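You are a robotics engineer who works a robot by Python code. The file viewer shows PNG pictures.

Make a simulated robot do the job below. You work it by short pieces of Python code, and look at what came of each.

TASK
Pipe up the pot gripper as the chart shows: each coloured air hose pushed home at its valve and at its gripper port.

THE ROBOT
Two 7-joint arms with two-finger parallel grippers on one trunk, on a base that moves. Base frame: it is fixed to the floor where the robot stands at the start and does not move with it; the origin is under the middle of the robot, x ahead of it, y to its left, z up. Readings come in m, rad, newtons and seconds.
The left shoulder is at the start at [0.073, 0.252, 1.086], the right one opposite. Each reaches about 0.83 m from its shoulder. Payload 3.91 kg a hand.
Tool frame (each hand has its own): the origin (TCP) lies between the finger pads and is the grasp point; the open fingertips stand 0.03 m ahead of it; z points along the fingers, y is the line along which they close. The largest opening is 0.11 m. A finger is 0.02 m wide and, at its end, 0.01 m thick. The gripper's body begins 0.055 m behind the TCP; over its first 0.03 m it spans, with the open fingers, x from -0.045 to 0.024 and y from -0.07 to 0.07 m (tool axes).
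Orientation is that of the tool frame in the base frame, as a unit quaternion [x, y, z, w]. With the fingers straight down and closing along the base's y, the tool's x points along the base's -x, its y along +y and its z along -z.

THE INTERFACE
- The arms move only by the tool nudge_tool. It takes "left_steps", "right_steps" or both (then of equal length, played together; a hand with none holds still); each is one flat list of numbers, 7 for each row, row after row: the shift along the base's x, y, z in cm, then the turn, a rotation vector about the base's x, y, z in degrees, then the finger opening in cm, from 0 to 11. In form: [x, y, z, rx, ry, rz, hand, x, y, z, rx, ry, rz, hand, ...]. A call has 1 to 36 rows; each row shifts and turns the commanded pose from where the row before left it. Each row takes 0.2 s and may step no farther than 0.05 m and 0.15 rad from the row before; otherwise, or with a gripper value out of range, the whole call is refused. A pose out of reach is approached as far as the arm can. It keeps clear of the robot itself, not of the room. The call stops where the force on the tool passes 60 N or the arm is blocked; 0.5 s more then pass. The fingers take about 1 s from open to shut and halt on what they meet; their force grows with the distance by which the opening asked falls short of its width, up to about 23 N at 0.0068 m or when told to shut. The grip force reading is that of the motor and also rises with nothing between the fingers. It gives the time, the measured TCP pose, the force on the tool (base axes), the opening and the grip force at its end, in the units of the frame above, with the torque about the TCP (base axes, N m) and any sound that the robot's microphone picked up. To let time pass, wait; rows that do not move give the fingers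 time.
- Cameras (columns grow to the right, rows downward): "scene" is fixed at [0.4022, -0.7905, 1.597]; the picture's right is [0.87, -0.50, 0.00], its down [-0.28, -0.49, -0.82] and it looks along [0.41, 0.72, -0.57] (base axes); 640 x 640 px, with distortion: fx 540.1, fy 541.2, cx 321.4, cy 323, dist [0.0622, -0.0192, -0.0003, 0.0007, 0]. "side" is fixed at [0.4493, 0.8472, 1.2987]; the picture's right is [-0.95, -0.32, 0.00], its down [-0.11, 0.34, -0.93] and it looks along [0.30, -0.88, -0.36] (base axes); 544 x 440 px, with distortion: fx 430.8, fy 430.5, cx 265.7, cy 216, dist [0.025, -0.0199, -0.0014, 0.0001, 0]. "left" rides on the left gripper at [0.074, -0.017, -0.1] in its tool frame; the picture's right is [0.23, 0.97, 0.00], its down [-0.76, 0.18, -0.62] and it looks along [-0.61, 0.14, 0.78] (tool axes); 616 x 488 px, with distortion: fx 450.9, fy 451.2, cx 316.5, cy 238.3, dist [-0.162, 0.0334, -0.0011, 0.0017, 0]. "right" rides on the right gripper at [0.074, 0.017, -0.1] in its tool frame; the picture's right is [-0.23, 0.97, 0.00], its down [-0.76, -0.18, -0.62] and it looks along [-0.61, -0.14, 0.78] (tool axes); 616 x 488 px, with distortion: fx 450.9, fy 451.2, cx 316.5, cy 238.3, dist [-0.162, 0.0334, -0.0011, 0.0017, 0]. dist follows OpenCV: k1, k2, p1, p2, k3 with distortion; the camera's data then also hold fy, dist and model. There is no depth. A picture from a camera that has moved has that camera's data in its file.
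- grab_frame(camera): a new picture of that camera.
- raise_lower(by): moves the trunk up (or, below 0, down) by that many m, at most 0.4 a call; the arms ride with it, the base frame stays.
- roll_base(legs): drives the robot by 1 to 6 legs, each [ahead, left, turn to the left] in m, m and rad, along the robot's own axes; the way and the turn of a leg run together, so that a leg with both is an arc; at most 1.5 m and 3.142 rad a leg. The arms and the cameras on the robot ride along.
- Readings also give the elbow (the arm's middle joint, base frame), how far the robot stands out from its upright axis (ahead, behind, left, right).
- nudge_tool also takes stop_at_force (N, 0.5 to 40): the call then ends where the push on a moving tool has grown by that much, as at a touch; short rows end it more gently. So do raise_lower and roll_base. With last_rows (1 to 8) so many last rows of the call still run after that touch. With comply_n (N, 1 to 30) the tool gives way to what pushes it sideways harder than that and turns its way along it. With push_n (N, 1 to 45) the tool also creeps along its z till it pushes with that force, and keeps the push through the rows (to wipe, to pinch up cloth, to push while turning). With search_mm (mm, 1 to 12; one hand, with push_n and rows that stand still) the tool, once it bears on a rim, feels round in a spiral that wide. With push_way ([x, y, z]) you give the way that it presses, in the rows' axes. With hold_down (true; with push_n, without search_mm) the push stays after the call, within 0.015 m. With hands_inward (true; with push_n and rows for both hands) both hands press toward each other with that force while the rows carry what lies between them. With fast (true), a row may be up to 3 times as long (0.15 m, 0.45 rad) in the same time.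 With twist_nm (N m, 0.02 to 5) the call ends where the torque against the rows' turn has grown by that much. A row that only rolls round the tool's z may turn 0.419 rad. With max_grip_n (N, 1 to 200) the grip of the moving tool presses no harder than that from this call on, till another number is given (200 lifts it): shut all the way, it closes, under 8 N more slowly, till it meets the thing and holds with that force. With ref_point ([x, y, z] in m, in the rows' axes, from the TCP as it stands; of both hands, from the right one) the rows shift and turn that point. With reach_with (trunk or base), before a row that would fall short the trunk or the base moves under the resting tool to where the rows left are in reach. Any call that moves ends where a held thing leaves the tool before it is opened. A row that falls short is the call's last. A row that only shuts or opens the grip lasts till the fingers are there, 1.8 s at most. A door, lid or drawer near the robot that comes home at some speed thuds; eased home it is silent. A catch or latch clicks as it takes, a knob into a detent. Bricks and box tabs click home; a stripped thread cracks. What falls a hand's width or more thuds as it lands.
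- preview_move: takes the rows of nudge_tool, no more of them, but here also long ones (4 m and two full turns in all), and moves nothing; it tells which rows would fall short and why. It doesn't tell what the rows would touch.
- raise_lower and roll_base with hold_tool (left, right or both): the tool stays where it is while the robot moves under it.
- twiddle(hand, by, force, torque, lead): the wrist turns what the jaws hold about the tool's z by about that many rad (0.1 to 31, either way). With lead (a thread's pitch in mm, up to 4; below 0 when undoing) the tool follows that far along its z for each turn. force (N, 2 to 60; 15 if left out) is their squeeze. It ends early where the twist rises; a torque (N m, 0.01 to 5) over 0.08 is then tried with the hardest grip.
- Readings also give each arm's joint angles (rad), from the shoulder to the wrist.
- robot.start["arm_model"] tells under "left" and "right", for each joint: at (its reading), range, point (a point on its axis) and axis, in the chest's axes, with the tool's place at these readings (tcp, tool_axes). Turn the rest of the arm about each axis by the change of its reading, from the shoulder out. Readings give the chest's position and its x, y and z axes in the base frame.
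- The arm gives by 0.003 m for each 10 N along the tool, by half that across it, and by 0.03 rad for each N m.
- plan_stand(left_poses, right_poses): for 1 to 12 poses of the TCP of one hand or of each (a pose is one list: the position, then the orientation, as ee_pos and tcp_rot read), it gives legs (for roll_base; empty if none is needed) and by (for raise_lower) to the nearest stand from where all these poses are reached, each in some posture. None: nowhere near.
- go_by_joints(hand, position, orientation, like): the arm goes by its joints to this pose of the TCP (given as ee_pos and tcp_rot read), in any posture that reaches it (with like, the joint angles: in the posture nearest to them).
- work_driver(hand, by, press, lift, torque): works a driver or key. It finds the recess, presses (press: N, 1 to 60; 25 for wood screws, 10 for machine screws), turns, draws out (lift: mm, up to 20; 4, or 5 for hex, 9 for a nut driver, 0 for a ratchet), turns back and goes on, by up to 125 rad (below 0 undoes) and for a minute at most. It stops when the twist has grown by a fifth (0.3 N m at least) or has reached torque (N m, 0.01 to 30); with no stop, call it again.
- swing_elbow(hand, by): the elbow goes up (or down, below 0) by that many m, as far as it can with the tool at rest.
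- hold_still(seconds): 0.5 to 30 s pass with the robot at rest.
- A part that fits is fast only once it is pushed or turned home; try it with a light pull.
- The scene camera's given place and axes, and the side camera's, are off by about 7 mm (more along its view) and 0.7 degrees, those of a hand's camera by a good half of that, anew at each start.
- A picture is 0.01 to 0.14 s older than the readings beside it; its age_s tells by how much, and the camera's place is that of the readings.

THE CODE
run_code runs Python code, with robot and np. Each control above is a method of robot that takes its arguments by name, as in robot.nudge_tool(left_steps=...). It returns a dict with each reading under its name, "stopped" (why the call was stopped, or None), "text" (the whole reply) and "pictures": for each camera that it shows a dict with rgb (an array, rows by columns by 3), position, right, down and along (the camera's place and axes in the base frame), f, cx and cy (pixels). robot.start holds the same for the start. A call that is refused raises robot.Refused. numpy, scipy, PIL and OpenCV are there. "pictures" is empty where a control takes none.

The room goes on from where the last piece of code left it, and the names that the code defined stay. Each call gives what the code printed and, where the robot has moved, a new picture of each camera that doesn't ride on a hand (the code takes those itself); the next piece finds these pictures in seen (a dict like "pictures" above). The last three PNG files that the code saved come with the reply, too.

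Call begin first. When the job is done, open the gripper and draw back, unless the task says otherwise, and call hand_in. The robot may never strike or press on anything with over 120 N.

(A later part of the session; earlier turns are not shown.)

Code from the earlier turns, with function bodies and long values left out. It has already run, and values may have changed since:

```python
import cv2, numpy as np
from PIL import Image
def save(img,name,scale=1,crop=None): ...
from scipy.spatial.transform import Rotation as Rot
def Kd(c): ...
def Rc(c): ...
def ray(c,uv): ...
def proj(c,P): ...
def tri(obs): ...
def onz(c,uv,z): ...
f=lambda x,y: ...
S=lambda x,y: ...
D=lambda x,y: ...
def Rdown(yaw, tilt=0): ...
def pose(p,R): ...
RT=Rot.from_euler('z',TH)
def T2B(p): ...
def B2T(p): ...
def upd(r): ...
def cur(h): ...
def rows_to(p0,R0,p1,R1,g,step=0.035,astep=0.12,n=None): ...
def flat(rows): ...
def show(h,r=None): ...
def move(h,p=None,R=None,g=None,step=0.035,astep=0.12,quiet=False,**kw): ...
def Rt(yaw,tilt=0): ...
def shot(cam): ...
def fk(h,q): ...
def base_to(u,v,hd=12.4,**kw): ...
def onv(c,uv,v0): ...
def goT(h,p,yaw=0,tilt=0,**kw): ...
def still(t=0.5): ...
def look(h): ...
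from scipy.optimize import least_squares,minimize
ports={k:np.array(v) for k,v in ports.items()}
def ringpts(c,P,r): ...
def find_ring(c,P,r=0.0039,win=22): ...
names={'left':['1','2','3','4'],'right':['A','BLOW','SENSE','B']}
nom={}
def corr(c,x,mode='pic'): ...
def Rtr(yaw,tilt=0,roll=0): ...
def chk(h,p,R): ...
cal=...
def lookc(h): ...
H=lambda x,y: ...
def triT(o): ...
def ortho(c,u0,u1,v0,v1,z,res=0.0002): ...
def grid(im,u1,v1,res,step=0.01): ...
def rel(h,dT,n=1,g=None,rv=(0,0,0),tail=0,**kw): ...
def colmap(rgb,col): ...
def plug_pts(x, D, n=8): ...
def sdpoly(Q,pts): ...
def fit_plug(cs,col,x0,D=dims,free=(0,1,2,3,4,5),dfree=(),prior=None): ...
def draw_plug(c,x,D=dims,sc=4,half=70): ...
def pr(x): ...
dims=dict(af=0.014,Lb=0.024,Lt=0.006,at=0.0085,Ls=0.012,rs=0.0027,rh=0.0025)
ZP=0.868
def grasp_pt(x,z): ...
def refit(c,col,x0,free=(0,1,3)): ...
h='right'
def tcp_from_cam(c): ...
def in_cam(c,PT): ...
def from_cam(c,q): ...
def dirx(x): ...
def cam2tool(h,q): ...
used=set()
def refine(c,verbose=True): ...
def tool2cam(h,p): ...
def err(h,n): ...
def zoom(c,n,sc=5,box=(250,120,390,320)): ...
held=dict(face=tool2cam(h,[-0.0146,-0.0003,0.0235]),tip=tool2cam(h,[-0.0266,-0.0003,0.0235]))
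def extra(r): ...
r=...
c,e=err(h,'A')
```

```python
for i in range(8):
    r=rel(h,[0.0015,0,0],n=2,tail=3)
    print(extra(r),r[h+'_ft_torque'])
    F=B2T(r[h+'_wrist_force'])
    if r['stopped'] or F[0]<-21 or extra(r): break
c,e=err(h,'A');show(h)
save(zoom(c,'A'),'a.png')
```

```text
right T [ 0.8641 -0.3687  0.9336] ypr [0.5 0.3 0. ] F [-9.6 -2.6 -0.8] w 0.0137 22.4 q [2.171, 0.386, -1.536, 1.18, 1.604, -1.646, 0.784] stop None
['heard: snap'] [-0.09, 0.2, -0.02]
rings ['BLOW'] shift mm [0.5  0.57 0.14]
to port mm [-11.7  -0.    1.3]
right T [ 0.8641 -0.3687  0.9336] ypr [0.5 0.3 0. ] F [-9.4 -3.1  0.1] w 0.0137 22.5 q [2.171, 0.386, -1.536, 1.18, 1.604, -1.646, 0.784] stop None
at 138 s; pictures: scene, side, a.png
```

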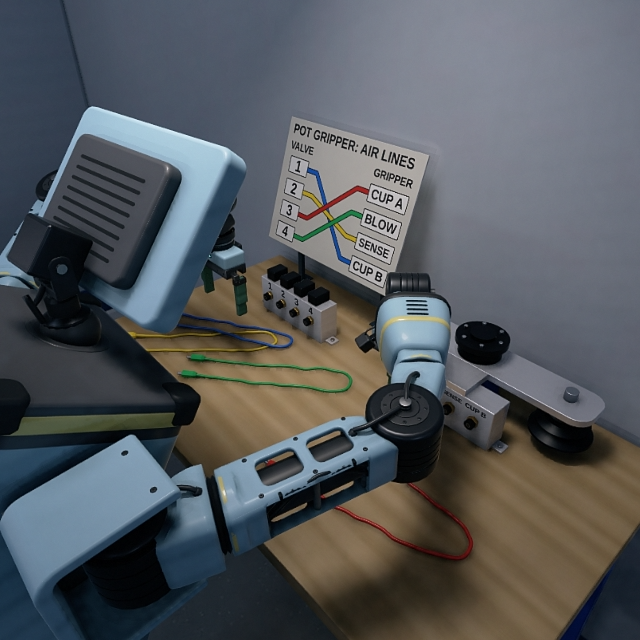

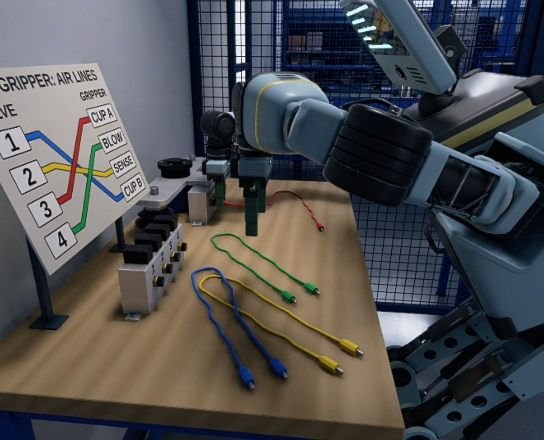

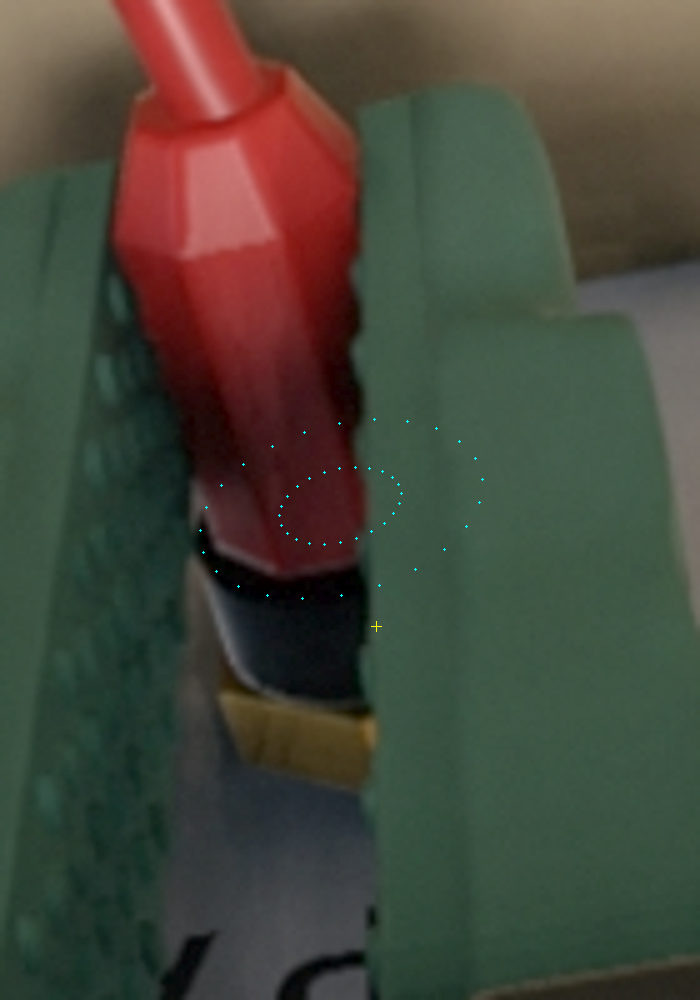

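```python
r=rel(h,[0.0015,0,0],n=2,tail=3);print(extra(r))
c,e=err(h,'A')
for i in range(8):
    r=rel(h,[-0.0015 if i<2 else -0.001,0,0],n=2,tail=3);print(extra(r))
    F=B2T(r[h+'_wrist_force'])
    if F[0]>3: break
c,e=err(h,'A')
i1=zoom(c,'A',4)
save(i1,'a.png')
```

```text
right T [ 0.8643 -0.3682  0.9338] ypr [0.5 0.3 0. ] F [-10.5  -2.2  -0.2] w 0.0137 23.8 q [2.171, 0.382, -1.536, 1.171, 1.604, -1.648, 0.778] stop None
[]
rings ['BLOW', 'SENSE'] shift mm [ 0.18 -0.34 -0.19]
to port mm [-11.8  -0.7  -0.1]
right T [ 0.8643 -0.3683  0.9337] ypr [0.3 0.1 0.2] F [-7.9 -2.1  1.7] w 0.0137 23.3 q [2.171, 0.386, -1.536, 1.178, 1.602, -1.644, 0.782] stop None
[]
right T [ 0.8642 -0.3683  0.9336] ypr [ 0.3 -0.1  0.1] F [-4.6 -2.   1.4] w 0.0137 23.2 q [2.171, 0.389, -1.534, 1.187, 1.599, -1.641, 0.787] stop None
[]
right T [ 0.8641 -0.3682  0.9336] ypr [ 0.3 -0.3  0.2] F [-0.7 -0.4 -0.9] w 0.0137 22.7 q [2.171, 0.393, -1.534, 1.192, 1.599, -1.641, 0.789] stop None
[]
right T [ 0.8641 -0.3683  0.9335] ypr [ 0.2 -0.3  0.2] F [ 2.8  1.  -0.3] w 0.0137 22.8 q [2.171, 0.396, -1.532, 1.201, 1.595, -1.637, 0.794] stop None
[]
right T [ 0.864  -0.3683  0.9335] ypr [ 0.3 -0.6  0.3] F [ 5.2  1.6 -0.1] w 0.0137 23.1 q [2.169, 0.4, -1.532, 1.206, 1.595, -1.634, 0.794] stop None
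[]
rings ['BLOW', 'SENSE'] shift mm [ 0.61  0.47 -0.25]
to port mm [-11.8  -0.7  -0.2]
at 145 s; pictures: scene, side, a.png
```

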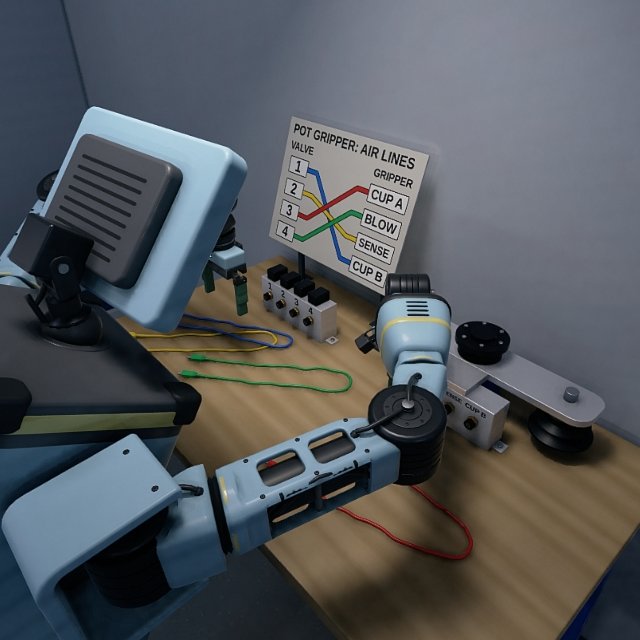

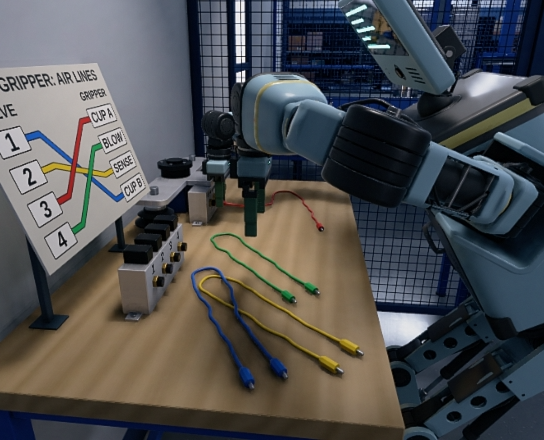

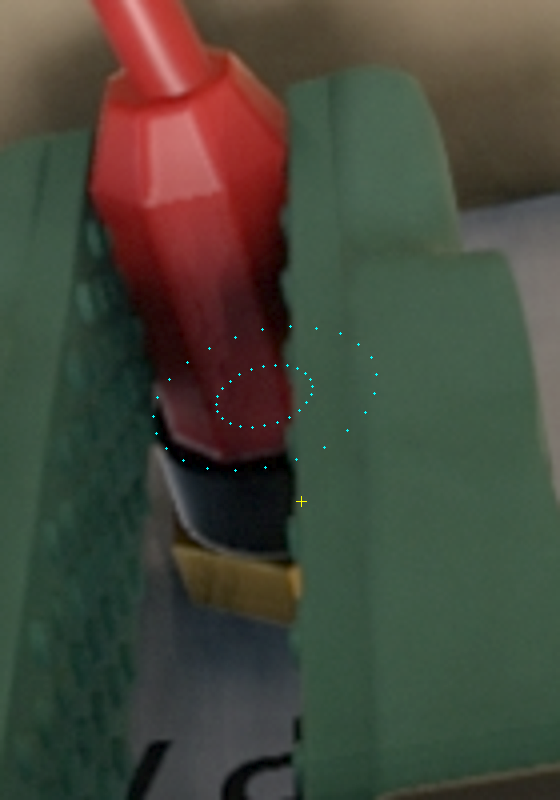

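```python
r=rel(h,[0.002,0,0],n=2,tail=2)
r=rel(h,[0,0,0],g=3.2,tail=2);print(extra(r))
r=rel(h,[0,0,0.06],n=4);print(extra(r))
used.add('A')
goT(h,[0.83,-0.42,0.99],60,g=8)
c=lookc(h);save(c['rgb'],'r.png',2)
goT(h,[0.62,-0.38,0.96],110)
c=lookc(h);save(c['rgb'],'r2.png',1.5)
```

```text
right T [ 0.8641 -0.3683  0.9336] ypr [ 0.3 -0.4  0.3] F [2.2 2.4 0.9] w 0.0137 23.1 q [2.169, 0.396, -1.532, 1.197, 1.597, -1.637, 0.791] stop None
right T [ 0.8641 -0.3685  0.9335] ypr [ 0.3  0.  -0.1] F [0.2 0.4 0. ] w 0.0321 0.0 q [2.171, 0.389, -1.534, 1.187, 1.597, -1.644, 0.787] stop None
[]
right T [ 0.8639 -0.3706  0.9941] ypr [0.3 0.  0. ] F [-0.4 -0.7  0. ] w 0.0321 0.0 q [2.25, 0.367, -1.482, 1.138, 1.628, -1.749, 0.77] stop None
[]
right T [ 0.8312 -0.4203  0.9894] ypr [59.6 -0.3 -0.1] F [ 0.7 -0.5  0. ] w 0.08 0.1 q [2.244, 0.569, -1.473, 1.389, 1.648, -1.749, -0.215] stop None
right T [ 0.6181 -0.3793  0.9601] ypr [110.4   0.    0. ] F [ 0.1 -0.6 -0.7] w 0.08 0.1 q [2.183, 0.778, -1.424, 2.262, 1.74, -1.689, -0.435] stop None
at 154 s; pictures: scene, side, r.png, r2.png
```

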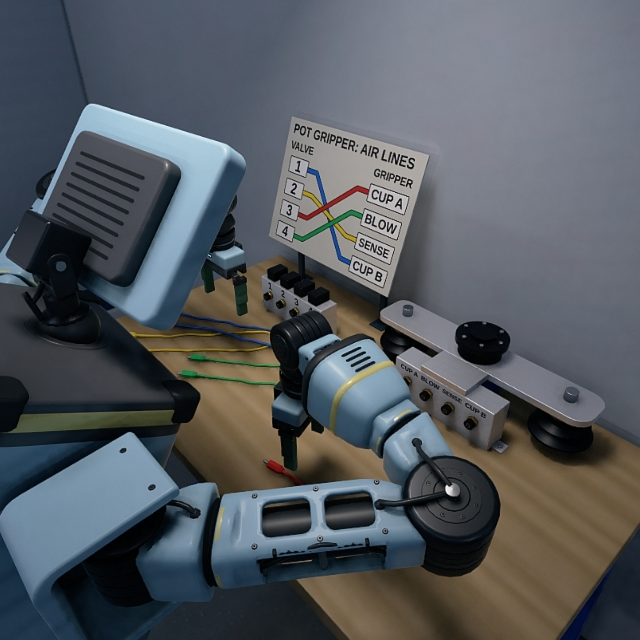

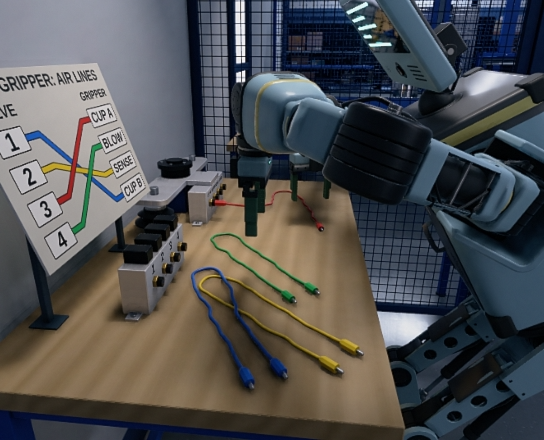

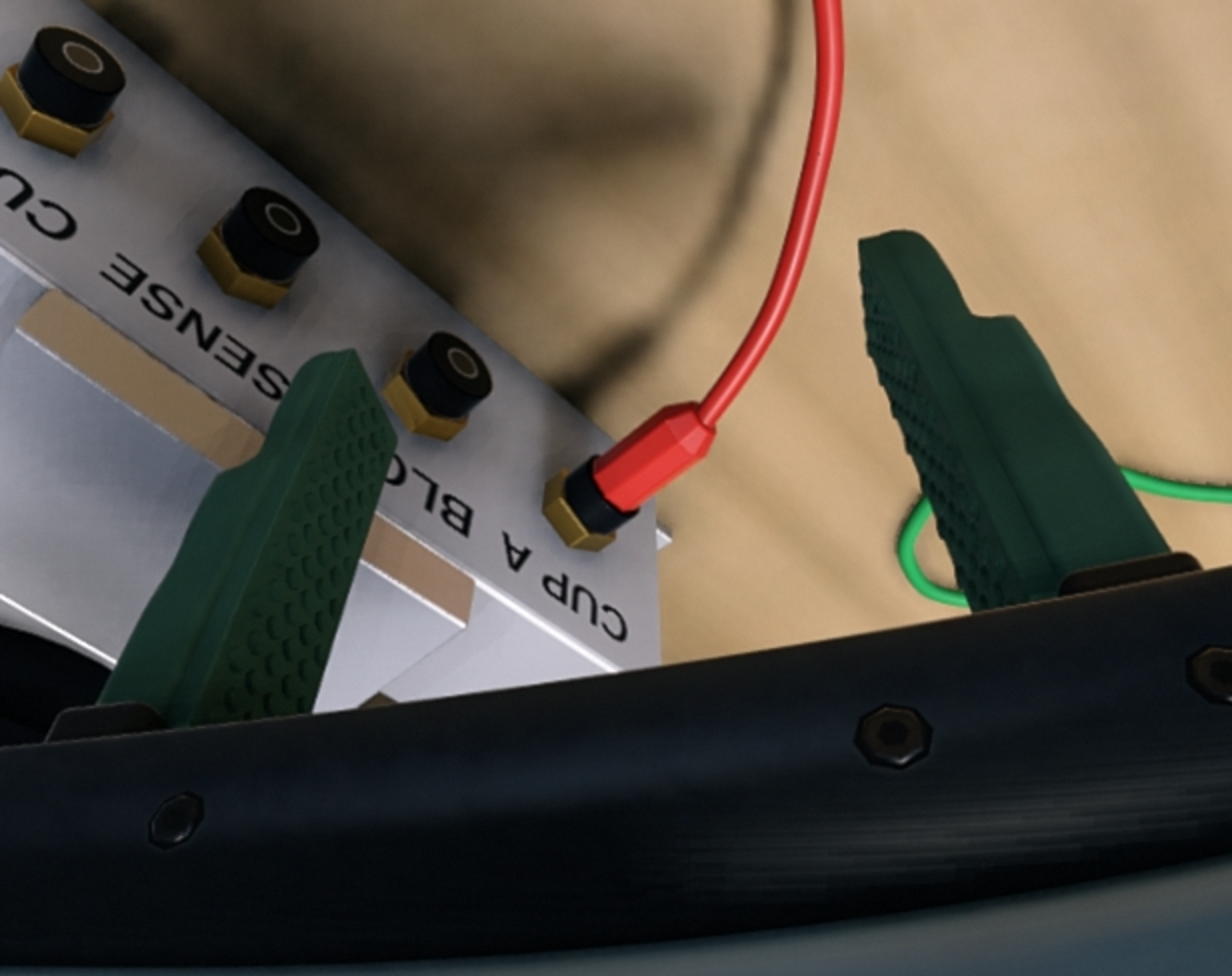

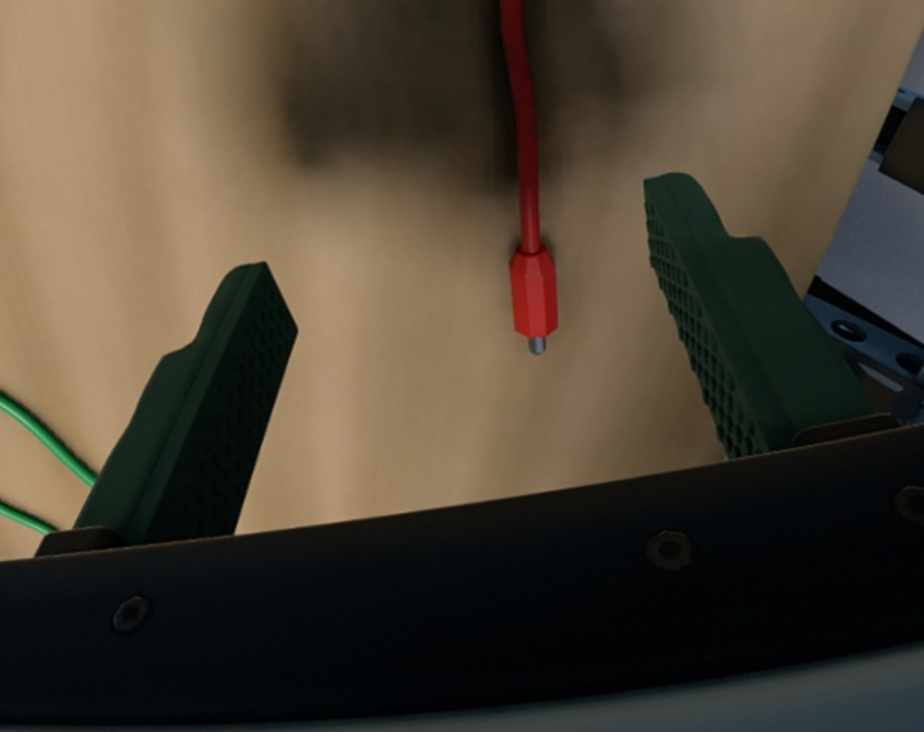

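```python
K0,d0=Kd(c)
def projtool(h,p):
    q=np.array([tool2cam(h,x) for x in np.atleast_2d(p)])
    return cv2.projectPoints(q,np.zeros(3),np.zeros(3),K0,d0)[0][:,0,:]
for hh,ob in(('left',[(268.5,217),(267,329),(969,369),(920.5,459)]),('right',[(273,368),(320.5,457),(957,222),(960,331)])):
    w=0.055
    Pp=np.array([[0.01,-w,0.03],[-0.01,-w,0.03],[0.01,w,0.03],[-0.01,w,0.03]])
    print(hh,np.round(projtool(hh,Pp),1).tolist(),[tuple(np.round(H(*o),1).tolist()) for o in ob])
xN,e=refit(c,'red',np.r_[0.586,-0.326,ZP,np.radians(111),0,0]);print(pr(xN),e)
goT('right',[0.62,-0.62,1.05],20)
print(chk('left',T2B([0.592,-0.339,0.95]),Rt(111)))
print(chk('left',T2B([0.592,-0.339,0.89]),Rt(111)))
```

```text
left [[133.0, 105.7], [132.7, 163.0], [475.1, 178.2], [451.0, 225.7]] [(134.0, 108.2), (133.2, 164.2), (484.2, 184.2), (460.0, 229.2)]
right [[141.5, 178.6], [165.8, 225.0], [478.0, 107.9], [479.1, 164.3]] [(136.2, 183.8), (160.0, 228.2), (478.2, 110.8), (479.8, 165.2)]
[  0.5872  -0.3194   0.868  103.3      0.       0.    ] 0.10699688978575236
right T [ 0.6194 -0.6178  1.0514] ypr [19.8  0.5  0.5] F [ 0.4 -1.  -0.7] w 0.08 0.1 q [2.347, 1.379, -1.321, 2.058, 1.866, -1.977, 0.394] stop None
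every row is in reach
every row is in reach
at 157 s; pictures: scene, side
```

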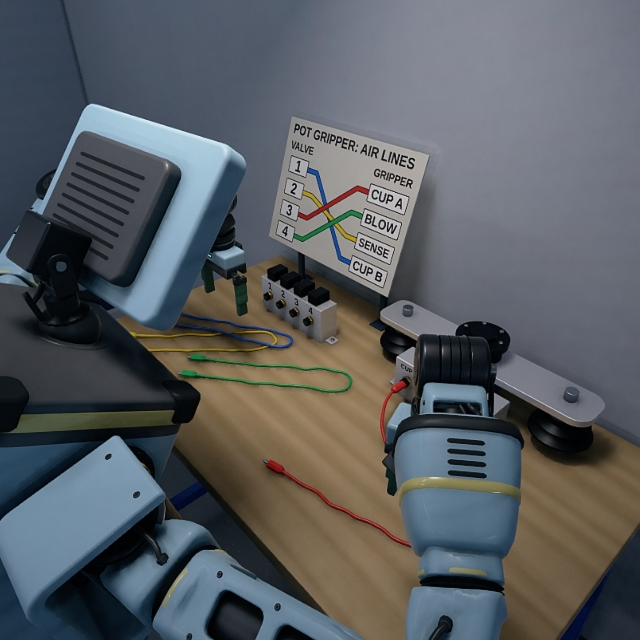

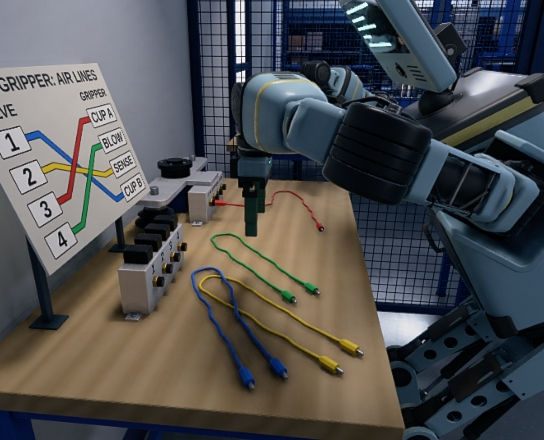

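```python
for hh,ob in(('left',[(268.5,217),(267,329),(969,369),(920.5,459)]),('right',[(273,368),(320.5,457),(957,222),(960,331)])):
    def res(z):
        w=0.055+z[3]
        Pp=np.array([[0.01,-w,0.03],[-0.01,-w,0.03],[0.01,w,0.03],[-0.01,w,0.03]])+z[:3]
        return (projtool(hh,Pp)-np.array([H(*o) for o in ob])).ravel()
    s=least_squares(res,np.zeros(4),x_scale=1e-3);print(hh,s.x*1000,np.round(s.fun,1))
def hover(h,col,x,g=3.6):
    x=np.array(x,float)
    p=grasp_pt(x,0.95)
    goT(h,p,np.degrees(x[3]),g=g)
    c=lookc(h);x,e=refit(c,col,x);print(pr(x),e);i1=draw_plug(c,x,dims,3,80)
    goT(h,grasp_pt(x,0.912),np.degrees(x[3]))
    c=lookc(h);x,e=refit(c,col,x);print(pr(x),e)
    save(np.hstack([i1,draw_plug(c,x,dims,3,80)]),'a.png');save(c['rgb'],'h.png',1.5)
    return c,x
h='left'
goT(h,[0.62,-0.30,1.0],103,g=3.6)
c,x=hover(h,'red',xN)
```

```text
left [-2.5336  2.4341  3.0738  3.2195] [-0.3  0.7  0.1  0.4  0.  -0.9  0.3 -0.3]
right [-2.973  -1.8192  3.6461  3.0318] [-0.2 -0.6 -0.1 -0.6  0.3  0.6 -0.1  0.6]
left T [ 0.6195 -0.3012  1.0011] ypr [102.9  -0.3  -0.1] F [ 0.3  0.8 -0.5] w 0.036 0.0 q [2.677, -0.031, -1.81, 1.689, -1.011, 1.297, 0.229] stop None
left T [ 0.5901 -0.3328  0.9501] ypr [103.4   0.3  -0. ] F [-0.4  0.7  0.4] w 0.036 0.2 q [2.625, -0.143, -1.848, 1.71, -1.073, 1.187, 0.353] stop None
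[  0.5853  -0.3197   0.868  102.3      0.       0.    ] 0.22916226616620877
left T [ 0.5893 -0.334   0.9123] ypr [101.9   0.1  -0.1] F [0.2 1.  0.3] w 0.036 0.1 q [2.391, -0.122, -1.749, 1.726, -1.323, 1.323, 0.442] stop None
[  0.5855  -0.319    0.868  102.7      0.       0.    ] 0.26789010901781685
at 163 s; pictures: scene, side, a.png, h.png
```

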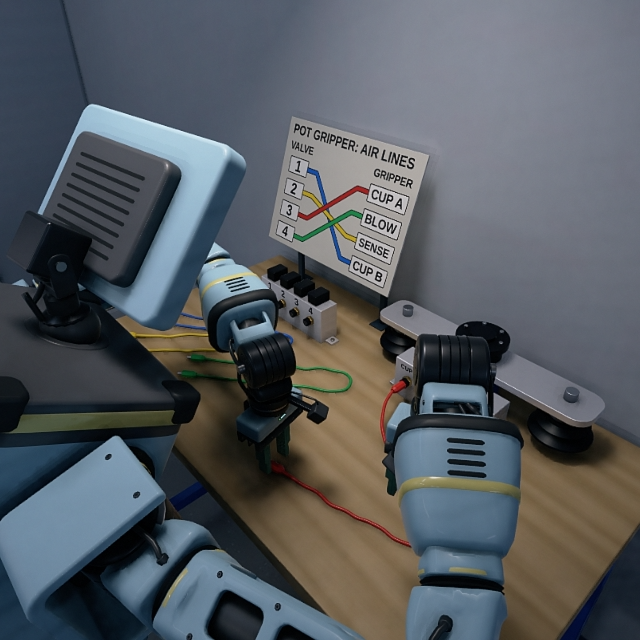

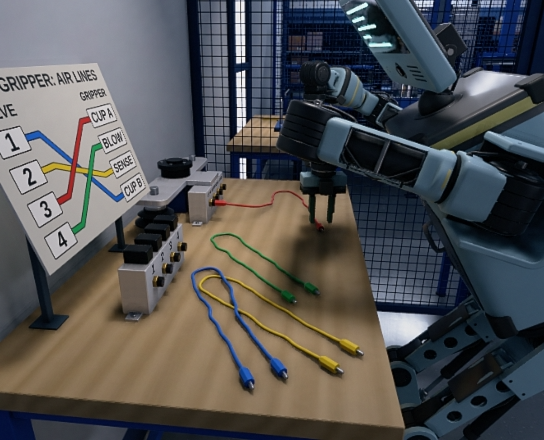

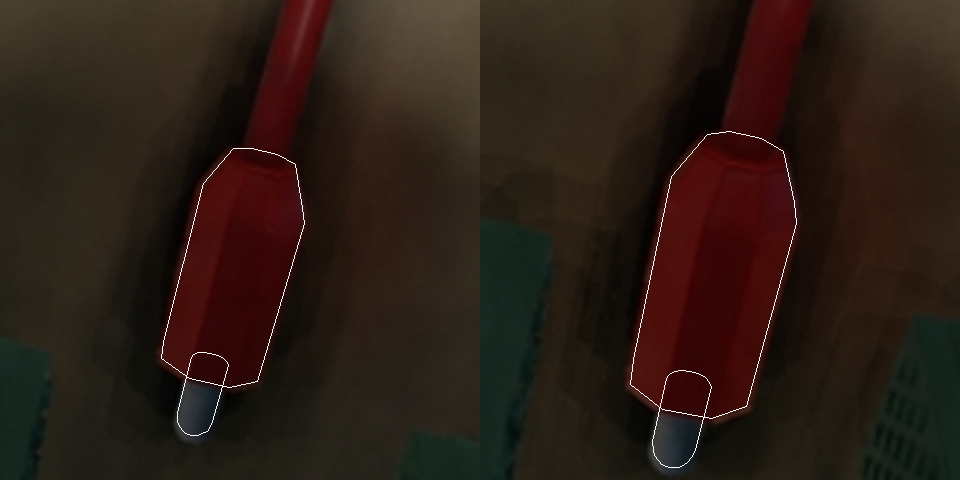

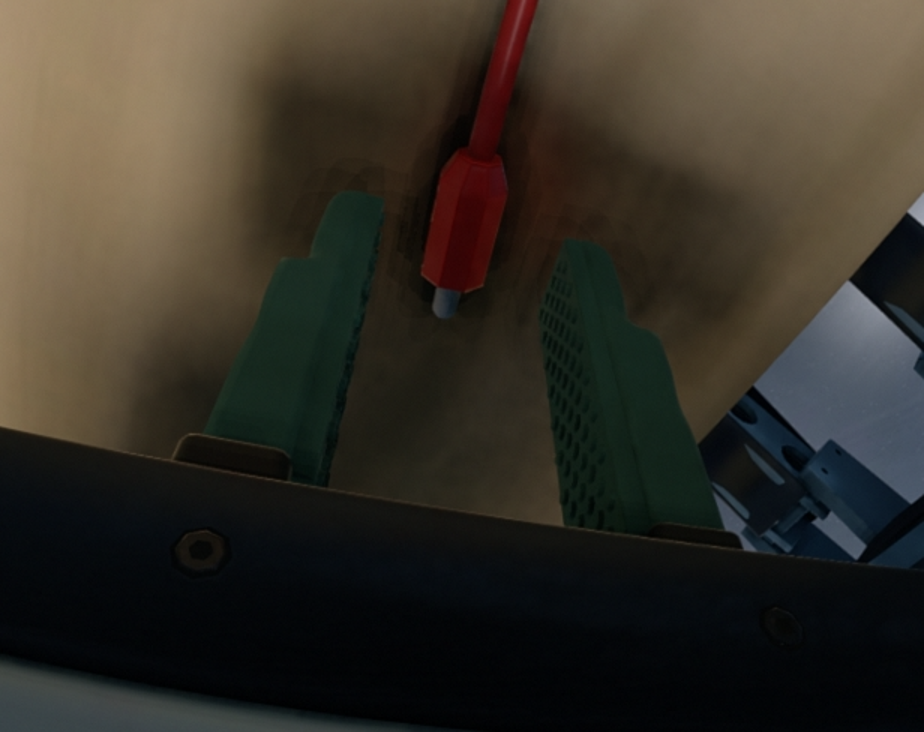

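```python
YO={'left':0.0016,'right':-0.0009}
def pick(h,col,c,x,lift=0.05):
    global held
    pt,Rtool=tcp_from_cam(c)
    ydir=np.array([-np.sin(x[3]),np.cos(x[3]),0])
    d=grasp_pt(x,0.896)-YO[h]*ydir-B2T(pt)
    yaw_now=(RT.inv()*Rtool*Rot.from_quat([0,1,0,0]).inv()).as_euler('ZYX')[0]
    dy=(np.degrees(x[3]-yaw_now)+180)%360-180
    r=rel(h,d,n=4,rv=(0,0,dy),stop_at_force=6)
    if r['stopped']: print('EARLY STOP');return None
    r=rel(h,[0,0,-0.011],n=11,stop_at_force=3)
    if not r['stopped']: print('NO TOUCH')
    rel(h,[0,0,0.001])
    cb=lookc(h); xb,e=refit(cb,col,x)
    f=cam2tool(h,in_cam(cb,xb[:3]));print('pre-close',pr(xb),e,'face in tool',f)
    r=rel(h,[0,0,0],g=0,tail=2)
    cg=lookc(h)
    r=rel(h,[0,0,lift],n=4);print(extra(r))
    cl=lookc(h)
    held=dict(face=tool2cam(h,[f[0],YO[h],f[2]]),tip=tool2cam(h,[f[0]-0.012,YO[h],f[2]]),f=f)
    save(np.hstack([(255*(a['rgb'][70:300,220:410]/255.)**0.7).astype(np.uint8) for a in (cb,cg,cl)]),'a.png',2.5)
    return cb,cg,cl
out=pick(h,'red',c,x)
```

```text
left T [ 0.5882 -0.3325  0.895 ] ypr [102.6   0.2  -0.1] F [ 0.6  0.5 -0.4] w 0.036 0.0 q [2.367, -0.133, -1.777, 1.723, -1.349, 1.3, 0.454] stop None
left T [ 0.5881 -0.3354  0.8904] ypr [102.6   0.2   0. ] F [ 1.1  0.5 -0.6] w 0.036 0.1 q [2.358, -0.134, -1.784, 1.719, -1.358, 1.295, 0.456] stop stopped in row 8 (left hand): the force on the tool changed by as much as was asked; the commanded pose now lies on the row's line, as far along as the tool got
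left T [ 0.5885 -0.3343  0.8908] ypr [102.6   0.2  -0.1] F [0.2 0.7 0.5] w 0.036 0.1 q [2.36, -0.134, -1.782, 1.721, -1.356, 1.297, 0.456] stop None
pre-close [  0.5852  -0.3204   0.868  101.8      0.       0.    ] 0.3133058653214972 face in tool [-0.014   0.0013  0.0229]
left T [ 0.5886 -0.3343  0.8908] ypr [102.6   0.2  -0.1] F [0.3 0.3 0. ] w 0.0135 22.7 q [2.36, -0.134, -1.782, 1.721, -1.356, 1.297, 0.456] stop None
left T [ 0.5897 -0.3339  0.9424] ypr [102.6   0.2  -0.1] F [ 0.1  0.3 -0.3] w 0.0135 23.8 q [2.426, -0.113, -1.693, 1.709, -1.278, 1.377, 0.431] stop None
[]
at 171 s; pictures: scene, side, a.png
```

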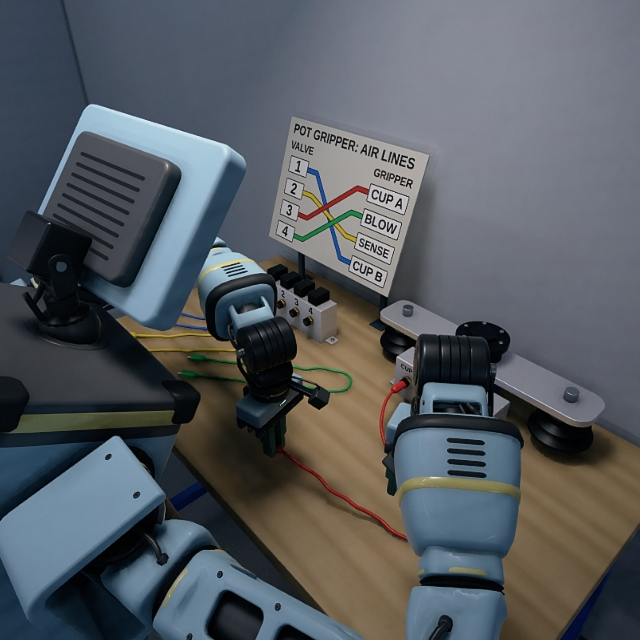

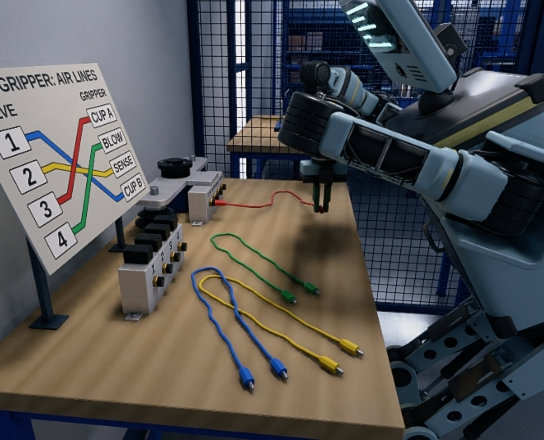

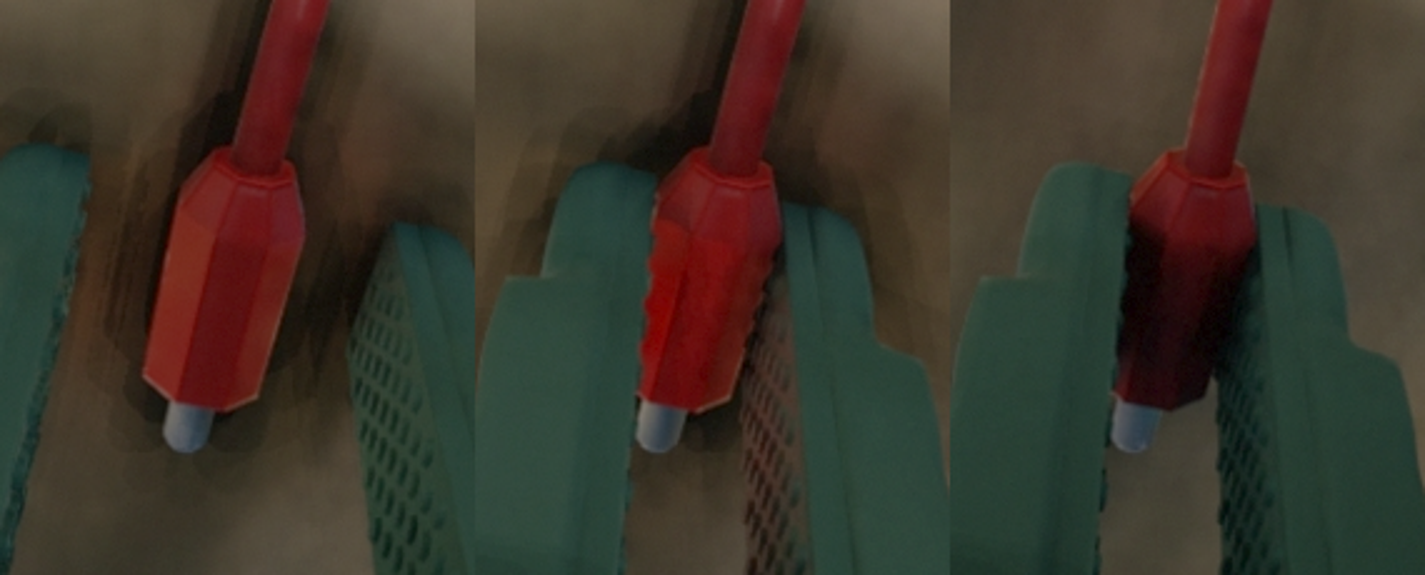

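```python
def zoom(c,n,sc=5):
    box=(250,120,390,320) if c['hand']=='right' else (235,120,375,320)
    im=np.array(Image.fromarray(c['rgb']).crop(box).resize(((box[2]-box[0])*sc,(box[3]-box[1])*sc),Image.BICUBIC))
    im=(255*(im/255.)**0.7).astype(np.uint8)
    t=lambda q:np.round((q-box[:2]+0.5)*sc-0.5).astype(np.int32)
    for r in(0.0041,0.0095):
        for q in t(ringpts(c,ports[n],r))[::2]: cv2.circle(im,tuple(map(int,q)),1,(0,255,255),-1)
    tip=from_cam(c,held['tip']);face=from_cam(c,held['face']);a=(tip-face)/0.012
    cv2.drawMarker(im,tuple(map(int,t(proj(c,T2B(tip))[0]))),(255,255,0),0,10,1)
    for s in(-1,1):
        for k in np.linspace(0.3,1,6):
            cv2.circle(im,tuple(map(int,t(proj(c,T2B(face+a*0.012*k+s*0.003*np.array([-a[1],a[0],0])))[0]))),1,(255,255,0),-1)
    return im
def lineup(h,n):
    P=ports[n]
    goT(h,[0.822,P[1],0.9335],0,step=0.02)
    c0,e=err(h,n)
    rel(h,e-[0.004,0,0],n=3,stop_at_force=5)
    c,e=err(h,n)
    save(np.hstack([zoom(c0,n,4),zoom(c,n,4)]),'a.png');save(c['rgb'],'h.png',1.5)
    return c,e
goT(h,[0.66,-0.12,0.96],60,step=0.02,astep=0.08)
goT(h,[0.78,ports['3'][1],0.95],0,step=0.02,astep=0.08)
c,e=lineup(h,'3')
```

```text
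left T [ 0.6594 -0.1202  0.9594] ypr [60.2 -0.3  0.2] F [ 0.5  0.7 -0.7] w 0.0135 22.9 q [2.388, 0.539, -1.681, 2.039, -1.34, 1.503, -0.606] stop None
left T [ 0.781  -0.0255  0.948 ] ypr [ 0.2  0.1 -0.2] F [ 0.2 -0.6  0.6] w 0.0135 23.0 q [2.297, 0.661, -1.665, 1.663, -1.419, 1.576, -2.136] stop None
left T [ 0.8224 -0.0291  0.934 ] ypr [-0.3 -0.   0.1] F [0.1 0.1 0.4] w 0.0135 23.7 q [2.257, 0.574, -1.67, 1.471, -1.449, 1.566, -2.25] stop None
rings ['1', '4'] shift mm [-0.36 -0.09 -0.01]
to port mm [30.   0.3 -1.2]
left T [ 0.8482 -0.0278  0.9339] ypr [-0.5 -0.   0.1] F [ 0.7 -0.6  0.5] w 0.0135 23.4 q [2.244, 0.518, -1.665, 1.335, -1.452, 1.573, -2.328] stop None
rings ['1', '2', '4'] shift mm [-0.32 -0.06 -0.66]
to port mm [ 4.2 -0.2 -0.2]
at 181 s; pictures: scene, side, a.png, h.png
```

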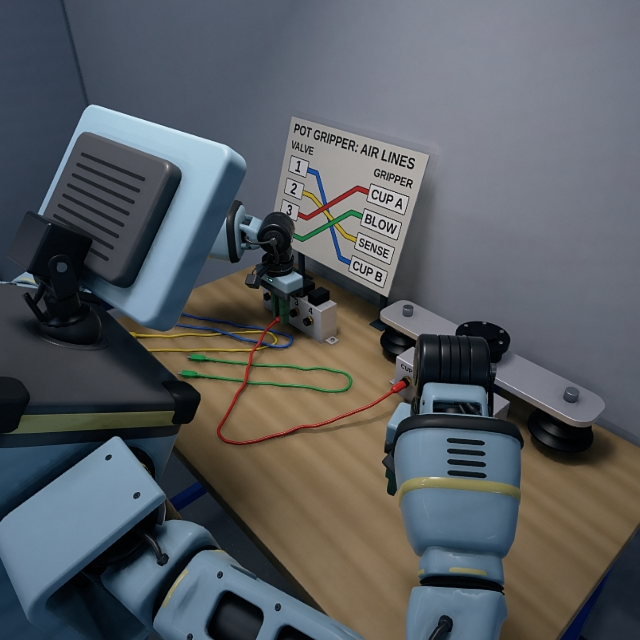

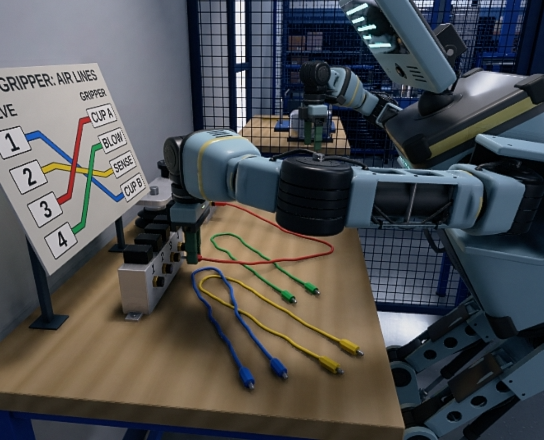

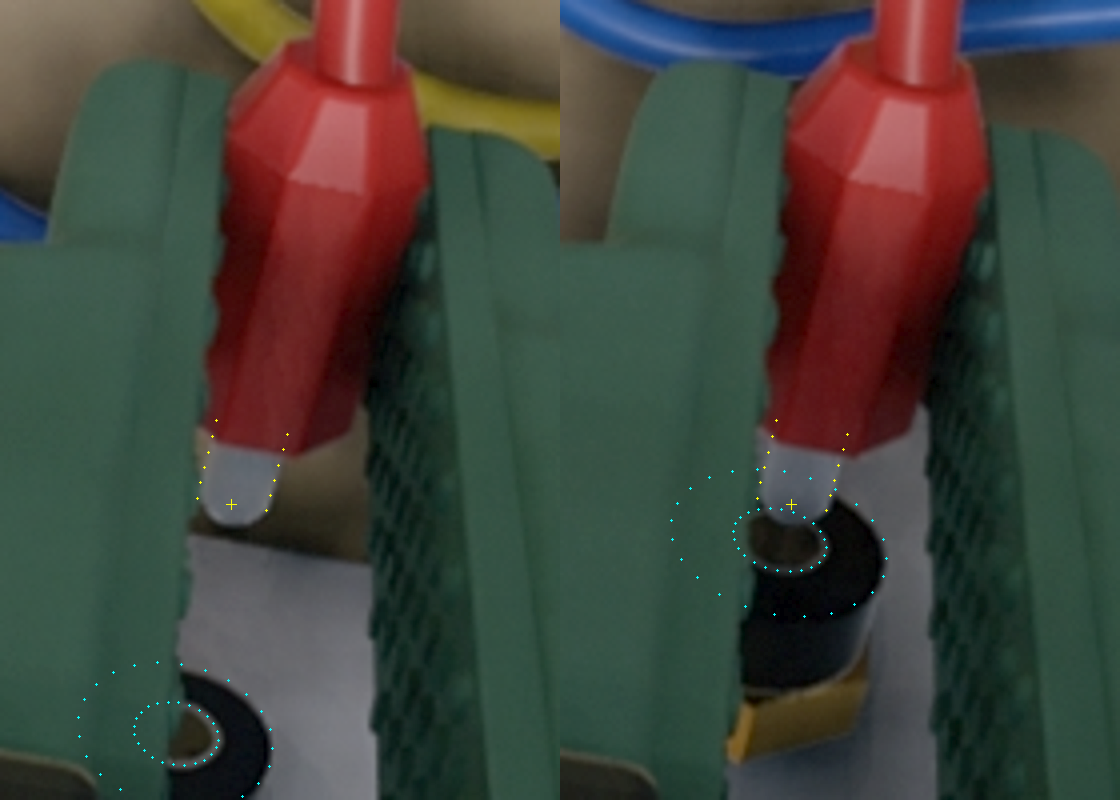

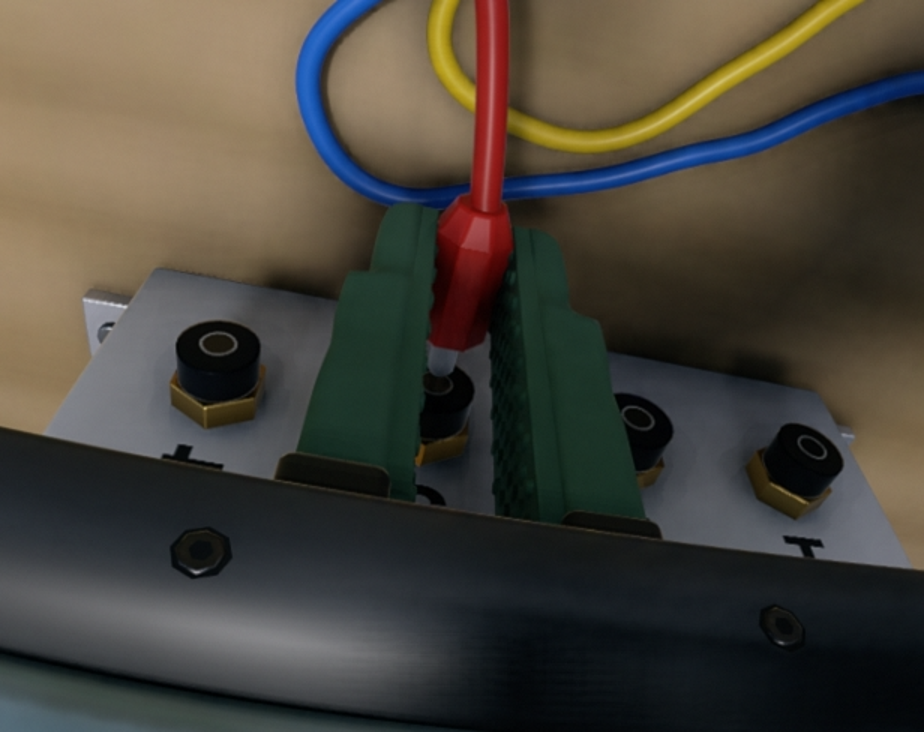

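```python
def Fu(r,h): return B2T(r[h+'_wrist_force'])
def insert(h,n,e):
    snap=False
    rel(h,[0,e[1],e[2]])
    r=rel(h,[0.012,0,0],n=16,stop_at_force=4);print(extra(r))
    c,e=err(h,n);ims=[zoom(c,n,3)]
    if e[0]>-0.002:
        print('NOT IN HOLE');save(ims[0],'a.png');return False
    for i in range(12):
        r=rel(h,[0.0015,0,0],n=2,tail=3);ex=extra(r)
        if ex: print(ex)
        if any('snap' in l for l in ex): snap=True;break
        if r['stopped'] or Fu(r,h)[0]<-22: break
    c,e=err(h,n);ims.append(zoom(c,n,3))
    if not snap:
        print('NO SNAP');save(np.hstack(ims),'a.png');return False
    r=rel(h,[0.001,0,0],n=2,tail=3)
    for i in range(10):
        F=Fu(r,h)[0]
        r=rel(h,[-0.002 if F<-5 else -0.001,0,0],n=2,tail=3)
        if extra(r):print(extra(r))
        if Fu(r,h)[0]>3.5: break
    c,e2=err(h,n);ims.append(zoom(c,n,3))
    save(np.hstack(ims),'a.png')
    ok=e2[0]<-0.0103 and Fu(r,h)[0]>3.5
    r=rel(h,[0.002,0,0],n=2,tail=2)
    print('held in pull:',ok)
    return ok
def release(h,n):
    r=rel(h,[0,0,0],g=3.0,tail=2);print(extra(r))
    r=rel(h,[0,0,0.06],n=4);print(extra(r))
    used.add(n)
e[1]-=0.0002
ok=insert(h,'3',e)
if ok: release(h,'3')
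```

```text
left T [ 0.8484 -0.0278  0.9338] ypr [-0.3 -0.   0.1] F [ 0.   0.  -0.9] w 0.0135 23.0 q [2.244, 0.518, -1.665, 1.335, -1.452, 1.571, -2.328] stop None
left T [ 0.8558 -0.0279  0.9322] ypr [-0.5  0.1  0.2] F [ 1.4 -0.2  0.5] w 0.0135 23.0 q [2.239, 0.496, -1.665, 1.283, -1.454, 1.576, -2.36] stop stopped in row 15 (left hand): the force on the tool changed by as much as was asked; the commanded pose now lies on the row's line, as far along as the tool got
["stopped in row 15 (left hand): the force on the tool changed by as much as was asked; the commanded pose now lies on the row's line, as far along as the tool got"]
rings ['1', '2', '4'] shift mm [ 0.38 -0.38  0.48]
to port mm [-4.6 -0.   0.4]
left T [ 0.8561 -0.028   0.9323] ypr [-0.5  0.3  0.1] F [-2.3  0.1  0.8] w 0.0135 22.2 q [2.238, 0.49, -1.663, 1.271, -1.45, 1.58, -2.365] stop None
left T [ 0.8569 -0.0291  0.934 ] ypr [-0.5  0.3  0. ] F [-3.2 -1.8 -0.4] w 0.0135 22.9 q [2.238, 0.489, -1.663, 1.267, -1.45, 1.58, -2.37] stop None
left T [ 0.858  -0.0278  0.9331] ypr [-0.5  0.4  0.2] F [-5.8 -0.2  1.7] w 0.0135 23.7 q [2.238, 0.485, -1.663, 1.26, -1.45, 1.581, -2.372] stop None
left T [ 0.8595 -0.0285  0.9341] ypr [-0.3  0.8  0.2] F [-8.  -0.1  3.5] w 0.0135 22.9 q [2.236, 0.48, -1.663, 1.246, -1.449, 1.585, -2.379] stop None
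left T [ 0.86   -0.0285  0.9342] ypr [-0.3  0.8  0.2] F [-10.2  -0.5   0.3] w 0.0135 22.7 q [2.236, 0.476, -1.663, 1.241, -1.447, 1.588, -2.382] stop None
left T [ 0.8618 -0.0272  0.9336] ypr [-0.5  0.7  0.2] F [-9.2 -0.8  2.5] w 0.0135 23.1 q [2.234, 0.473, -1.662, 1.23, -1.449, 1.587, -2.389] stop None
left T [ 0.863  -0.0278  0.934 ] ypr [-0.5  0.8  0.1] F [-8.7  0.4  1.2] w 0.0135 23.4 q [2.234, 0.469, -1.662, 1.222, -1.449, 1.588, -2.395] stop None
['heard: snap']
rings ['1', '2', '4'] shift mm [ 0.09 -0.51  0.09]
to port mm [-10.6  -0.    0.5]
left T [ 0.8647 -0.0275  0.9338] ypr [-0.5  0.8  0.1] F [-9.6  0.2  0.4] w 0.0135 22.8 q [2.234, 0.466, -1.662, 1.215, -1.449, 1.588, -2.398] stop None
left T [ 0.8645 -0.0275  0.9337] ypr [-0.3  0.6  0.2] F [-3.  -0.5  0. ] w 0.0135 22.8 q [2.234, 0.471, -1.662, 1.227, -1.452, 1.583, -2.391] stop None
left T [ 0.8645 -0.0275  0.9337] ypr [-0.6  0.3  0. ] F [-2.9 -1.9  0. ] w 0.0135 23.6 q [2.234, 0.475, -1.662, 1.23, -1.454, 1.581, -2.389] stop None
left T [ 0.8644 -0.0275  0.9336] ypr [-0.5  0.2  0. ] F [-0.5 -1.5 -0.7] w 0.0135 23.4 q [2.236, 0.475, -1.662, 1.234, -1.454, 1.58, -2.386] stop None
left T [ 0.8644 -0.0275  0.9336] ypr [-0.3 -0.   0.1] F [ 1.7 -0.5  0.2] w 0.0135 23.2 q [2.236, 0.478, -1.662, 1.239, -1.456, 1.578, -2.384] stop None
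left T [ 0.8631 -0.0283  0.934 ] ypr [-0.5 -0.5 -0. ] F [ 6.2 -1.1 -0.8] w 0.0135 23.4 q [2.236, 0.485, -1.66, 1.255, -1.463, 1.569, -2.377] stop None
rings ['1', '2', '4'] shift mm [-0.19  0.34  0.59]
to port mm [-11.8  -0.    0.3]
left T [ 0.8632 -0.0283  0.934 ] ypr [-0.3 -0.3 -0. ] F [ 2.  -1.3  0.8] w 0.0135 22.8 q [2.234, 0.482, -1.66, 1.248, -1.459, 1.573, -2.381] stop None
held in pull: True
left T [ 0.8621 -0.0277  0.9339] ypr [-0.3 -0.3 -0. ] F [0.  0.1 0.6] w 0.0297 0.0 q [2.234, 0.483, -1.66, 1.251, -1.459, 1.573, -2.379] stop None
[]
left T [ 0.8613 -0.0268  0.9947] ypr [-0.3 -0.2 -0. ] F [1.1 0.2 0.7] w 0.0297 0.2 q [2.318, 0.466, -1.618, 1.203, -1.417, 1.677, -2.4] stop None
[]
at 203 s; pictures: scene, side, a.png
```

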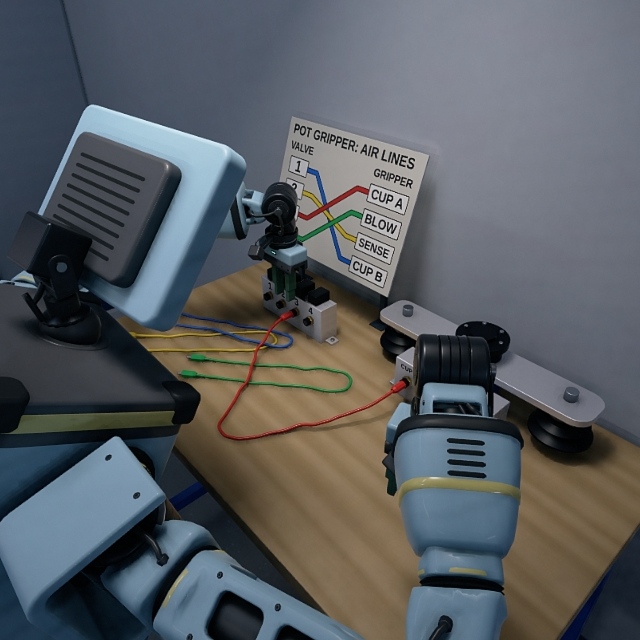

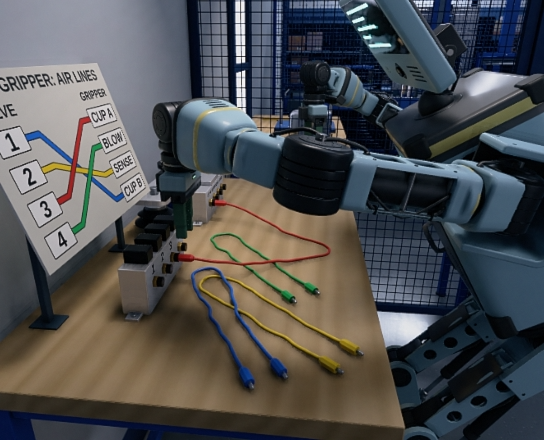

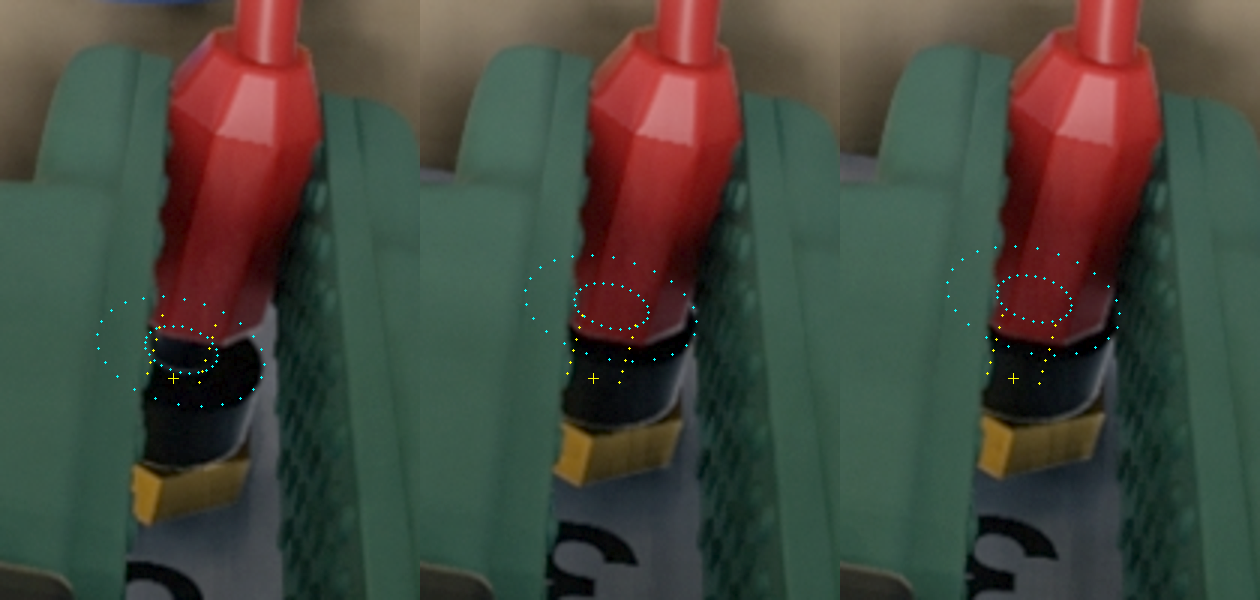

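```python
goT(h,[0.84,-0.05,1.03],0,g=6)
print(chk(h,T2B([0.862,-0.08,1.02]),Rt(90)))
goT(h,[0.862,-0.08,1.02],90)
c=lookc(h);print(B2T(c['position']))
def closeup(c,n,half=40,sc=8):
    q=proj(c,T2B(ports[n]))[0];x0,y0=int(q[0]-half),int(q[1]-half)
    im=np.array(Image.fromarray(c['rgb']).crop((x0,y0,x0+2*half,y0+2*half)).resize((2*half*sc,2*half*sc),Image.BICUBIC))
    return (255*(im/255.)**0.7).astype(np.uint8)
save(closeup(c,'3'),'a.png');save(c['rgb'],'h.png',1.5)
goT(h,[0.72,-0.05,1.03],90)
```

```text
left T [ 0.842  -0.0519  1.0293] ypr [0.1 0.1 0.2] F [ 0.   1.4 -0.8] w 0.0593 0.0 q [2.372, 0.445, -1.587, 1.26, -1.377, 1.737, -2.304] stop None
every row is in reach
left T [ 0.8622 -0.0792  1.0195] ypr [90.3  0.1  0.1] F [-0.5 -0.3  0.3] w 0.0593 0.1 q [2.396, 0.33, -1.696, 1.112, -1.312, 1.665, -0.784] stop None
[ 0.8741 -0.1488  1.1153]
left T [ 0.7188 -0.0504  1.0292] ypr [89.9 -0.1 -0.3] F [0.6 0.6 0.7] w 0.0593 0.1 q [2.496, 0.672, -1.655, 1.84, -1.243, 1.641, -0.398] stop None
at 209 s; pictures: scene, side, a.png, h.png
```

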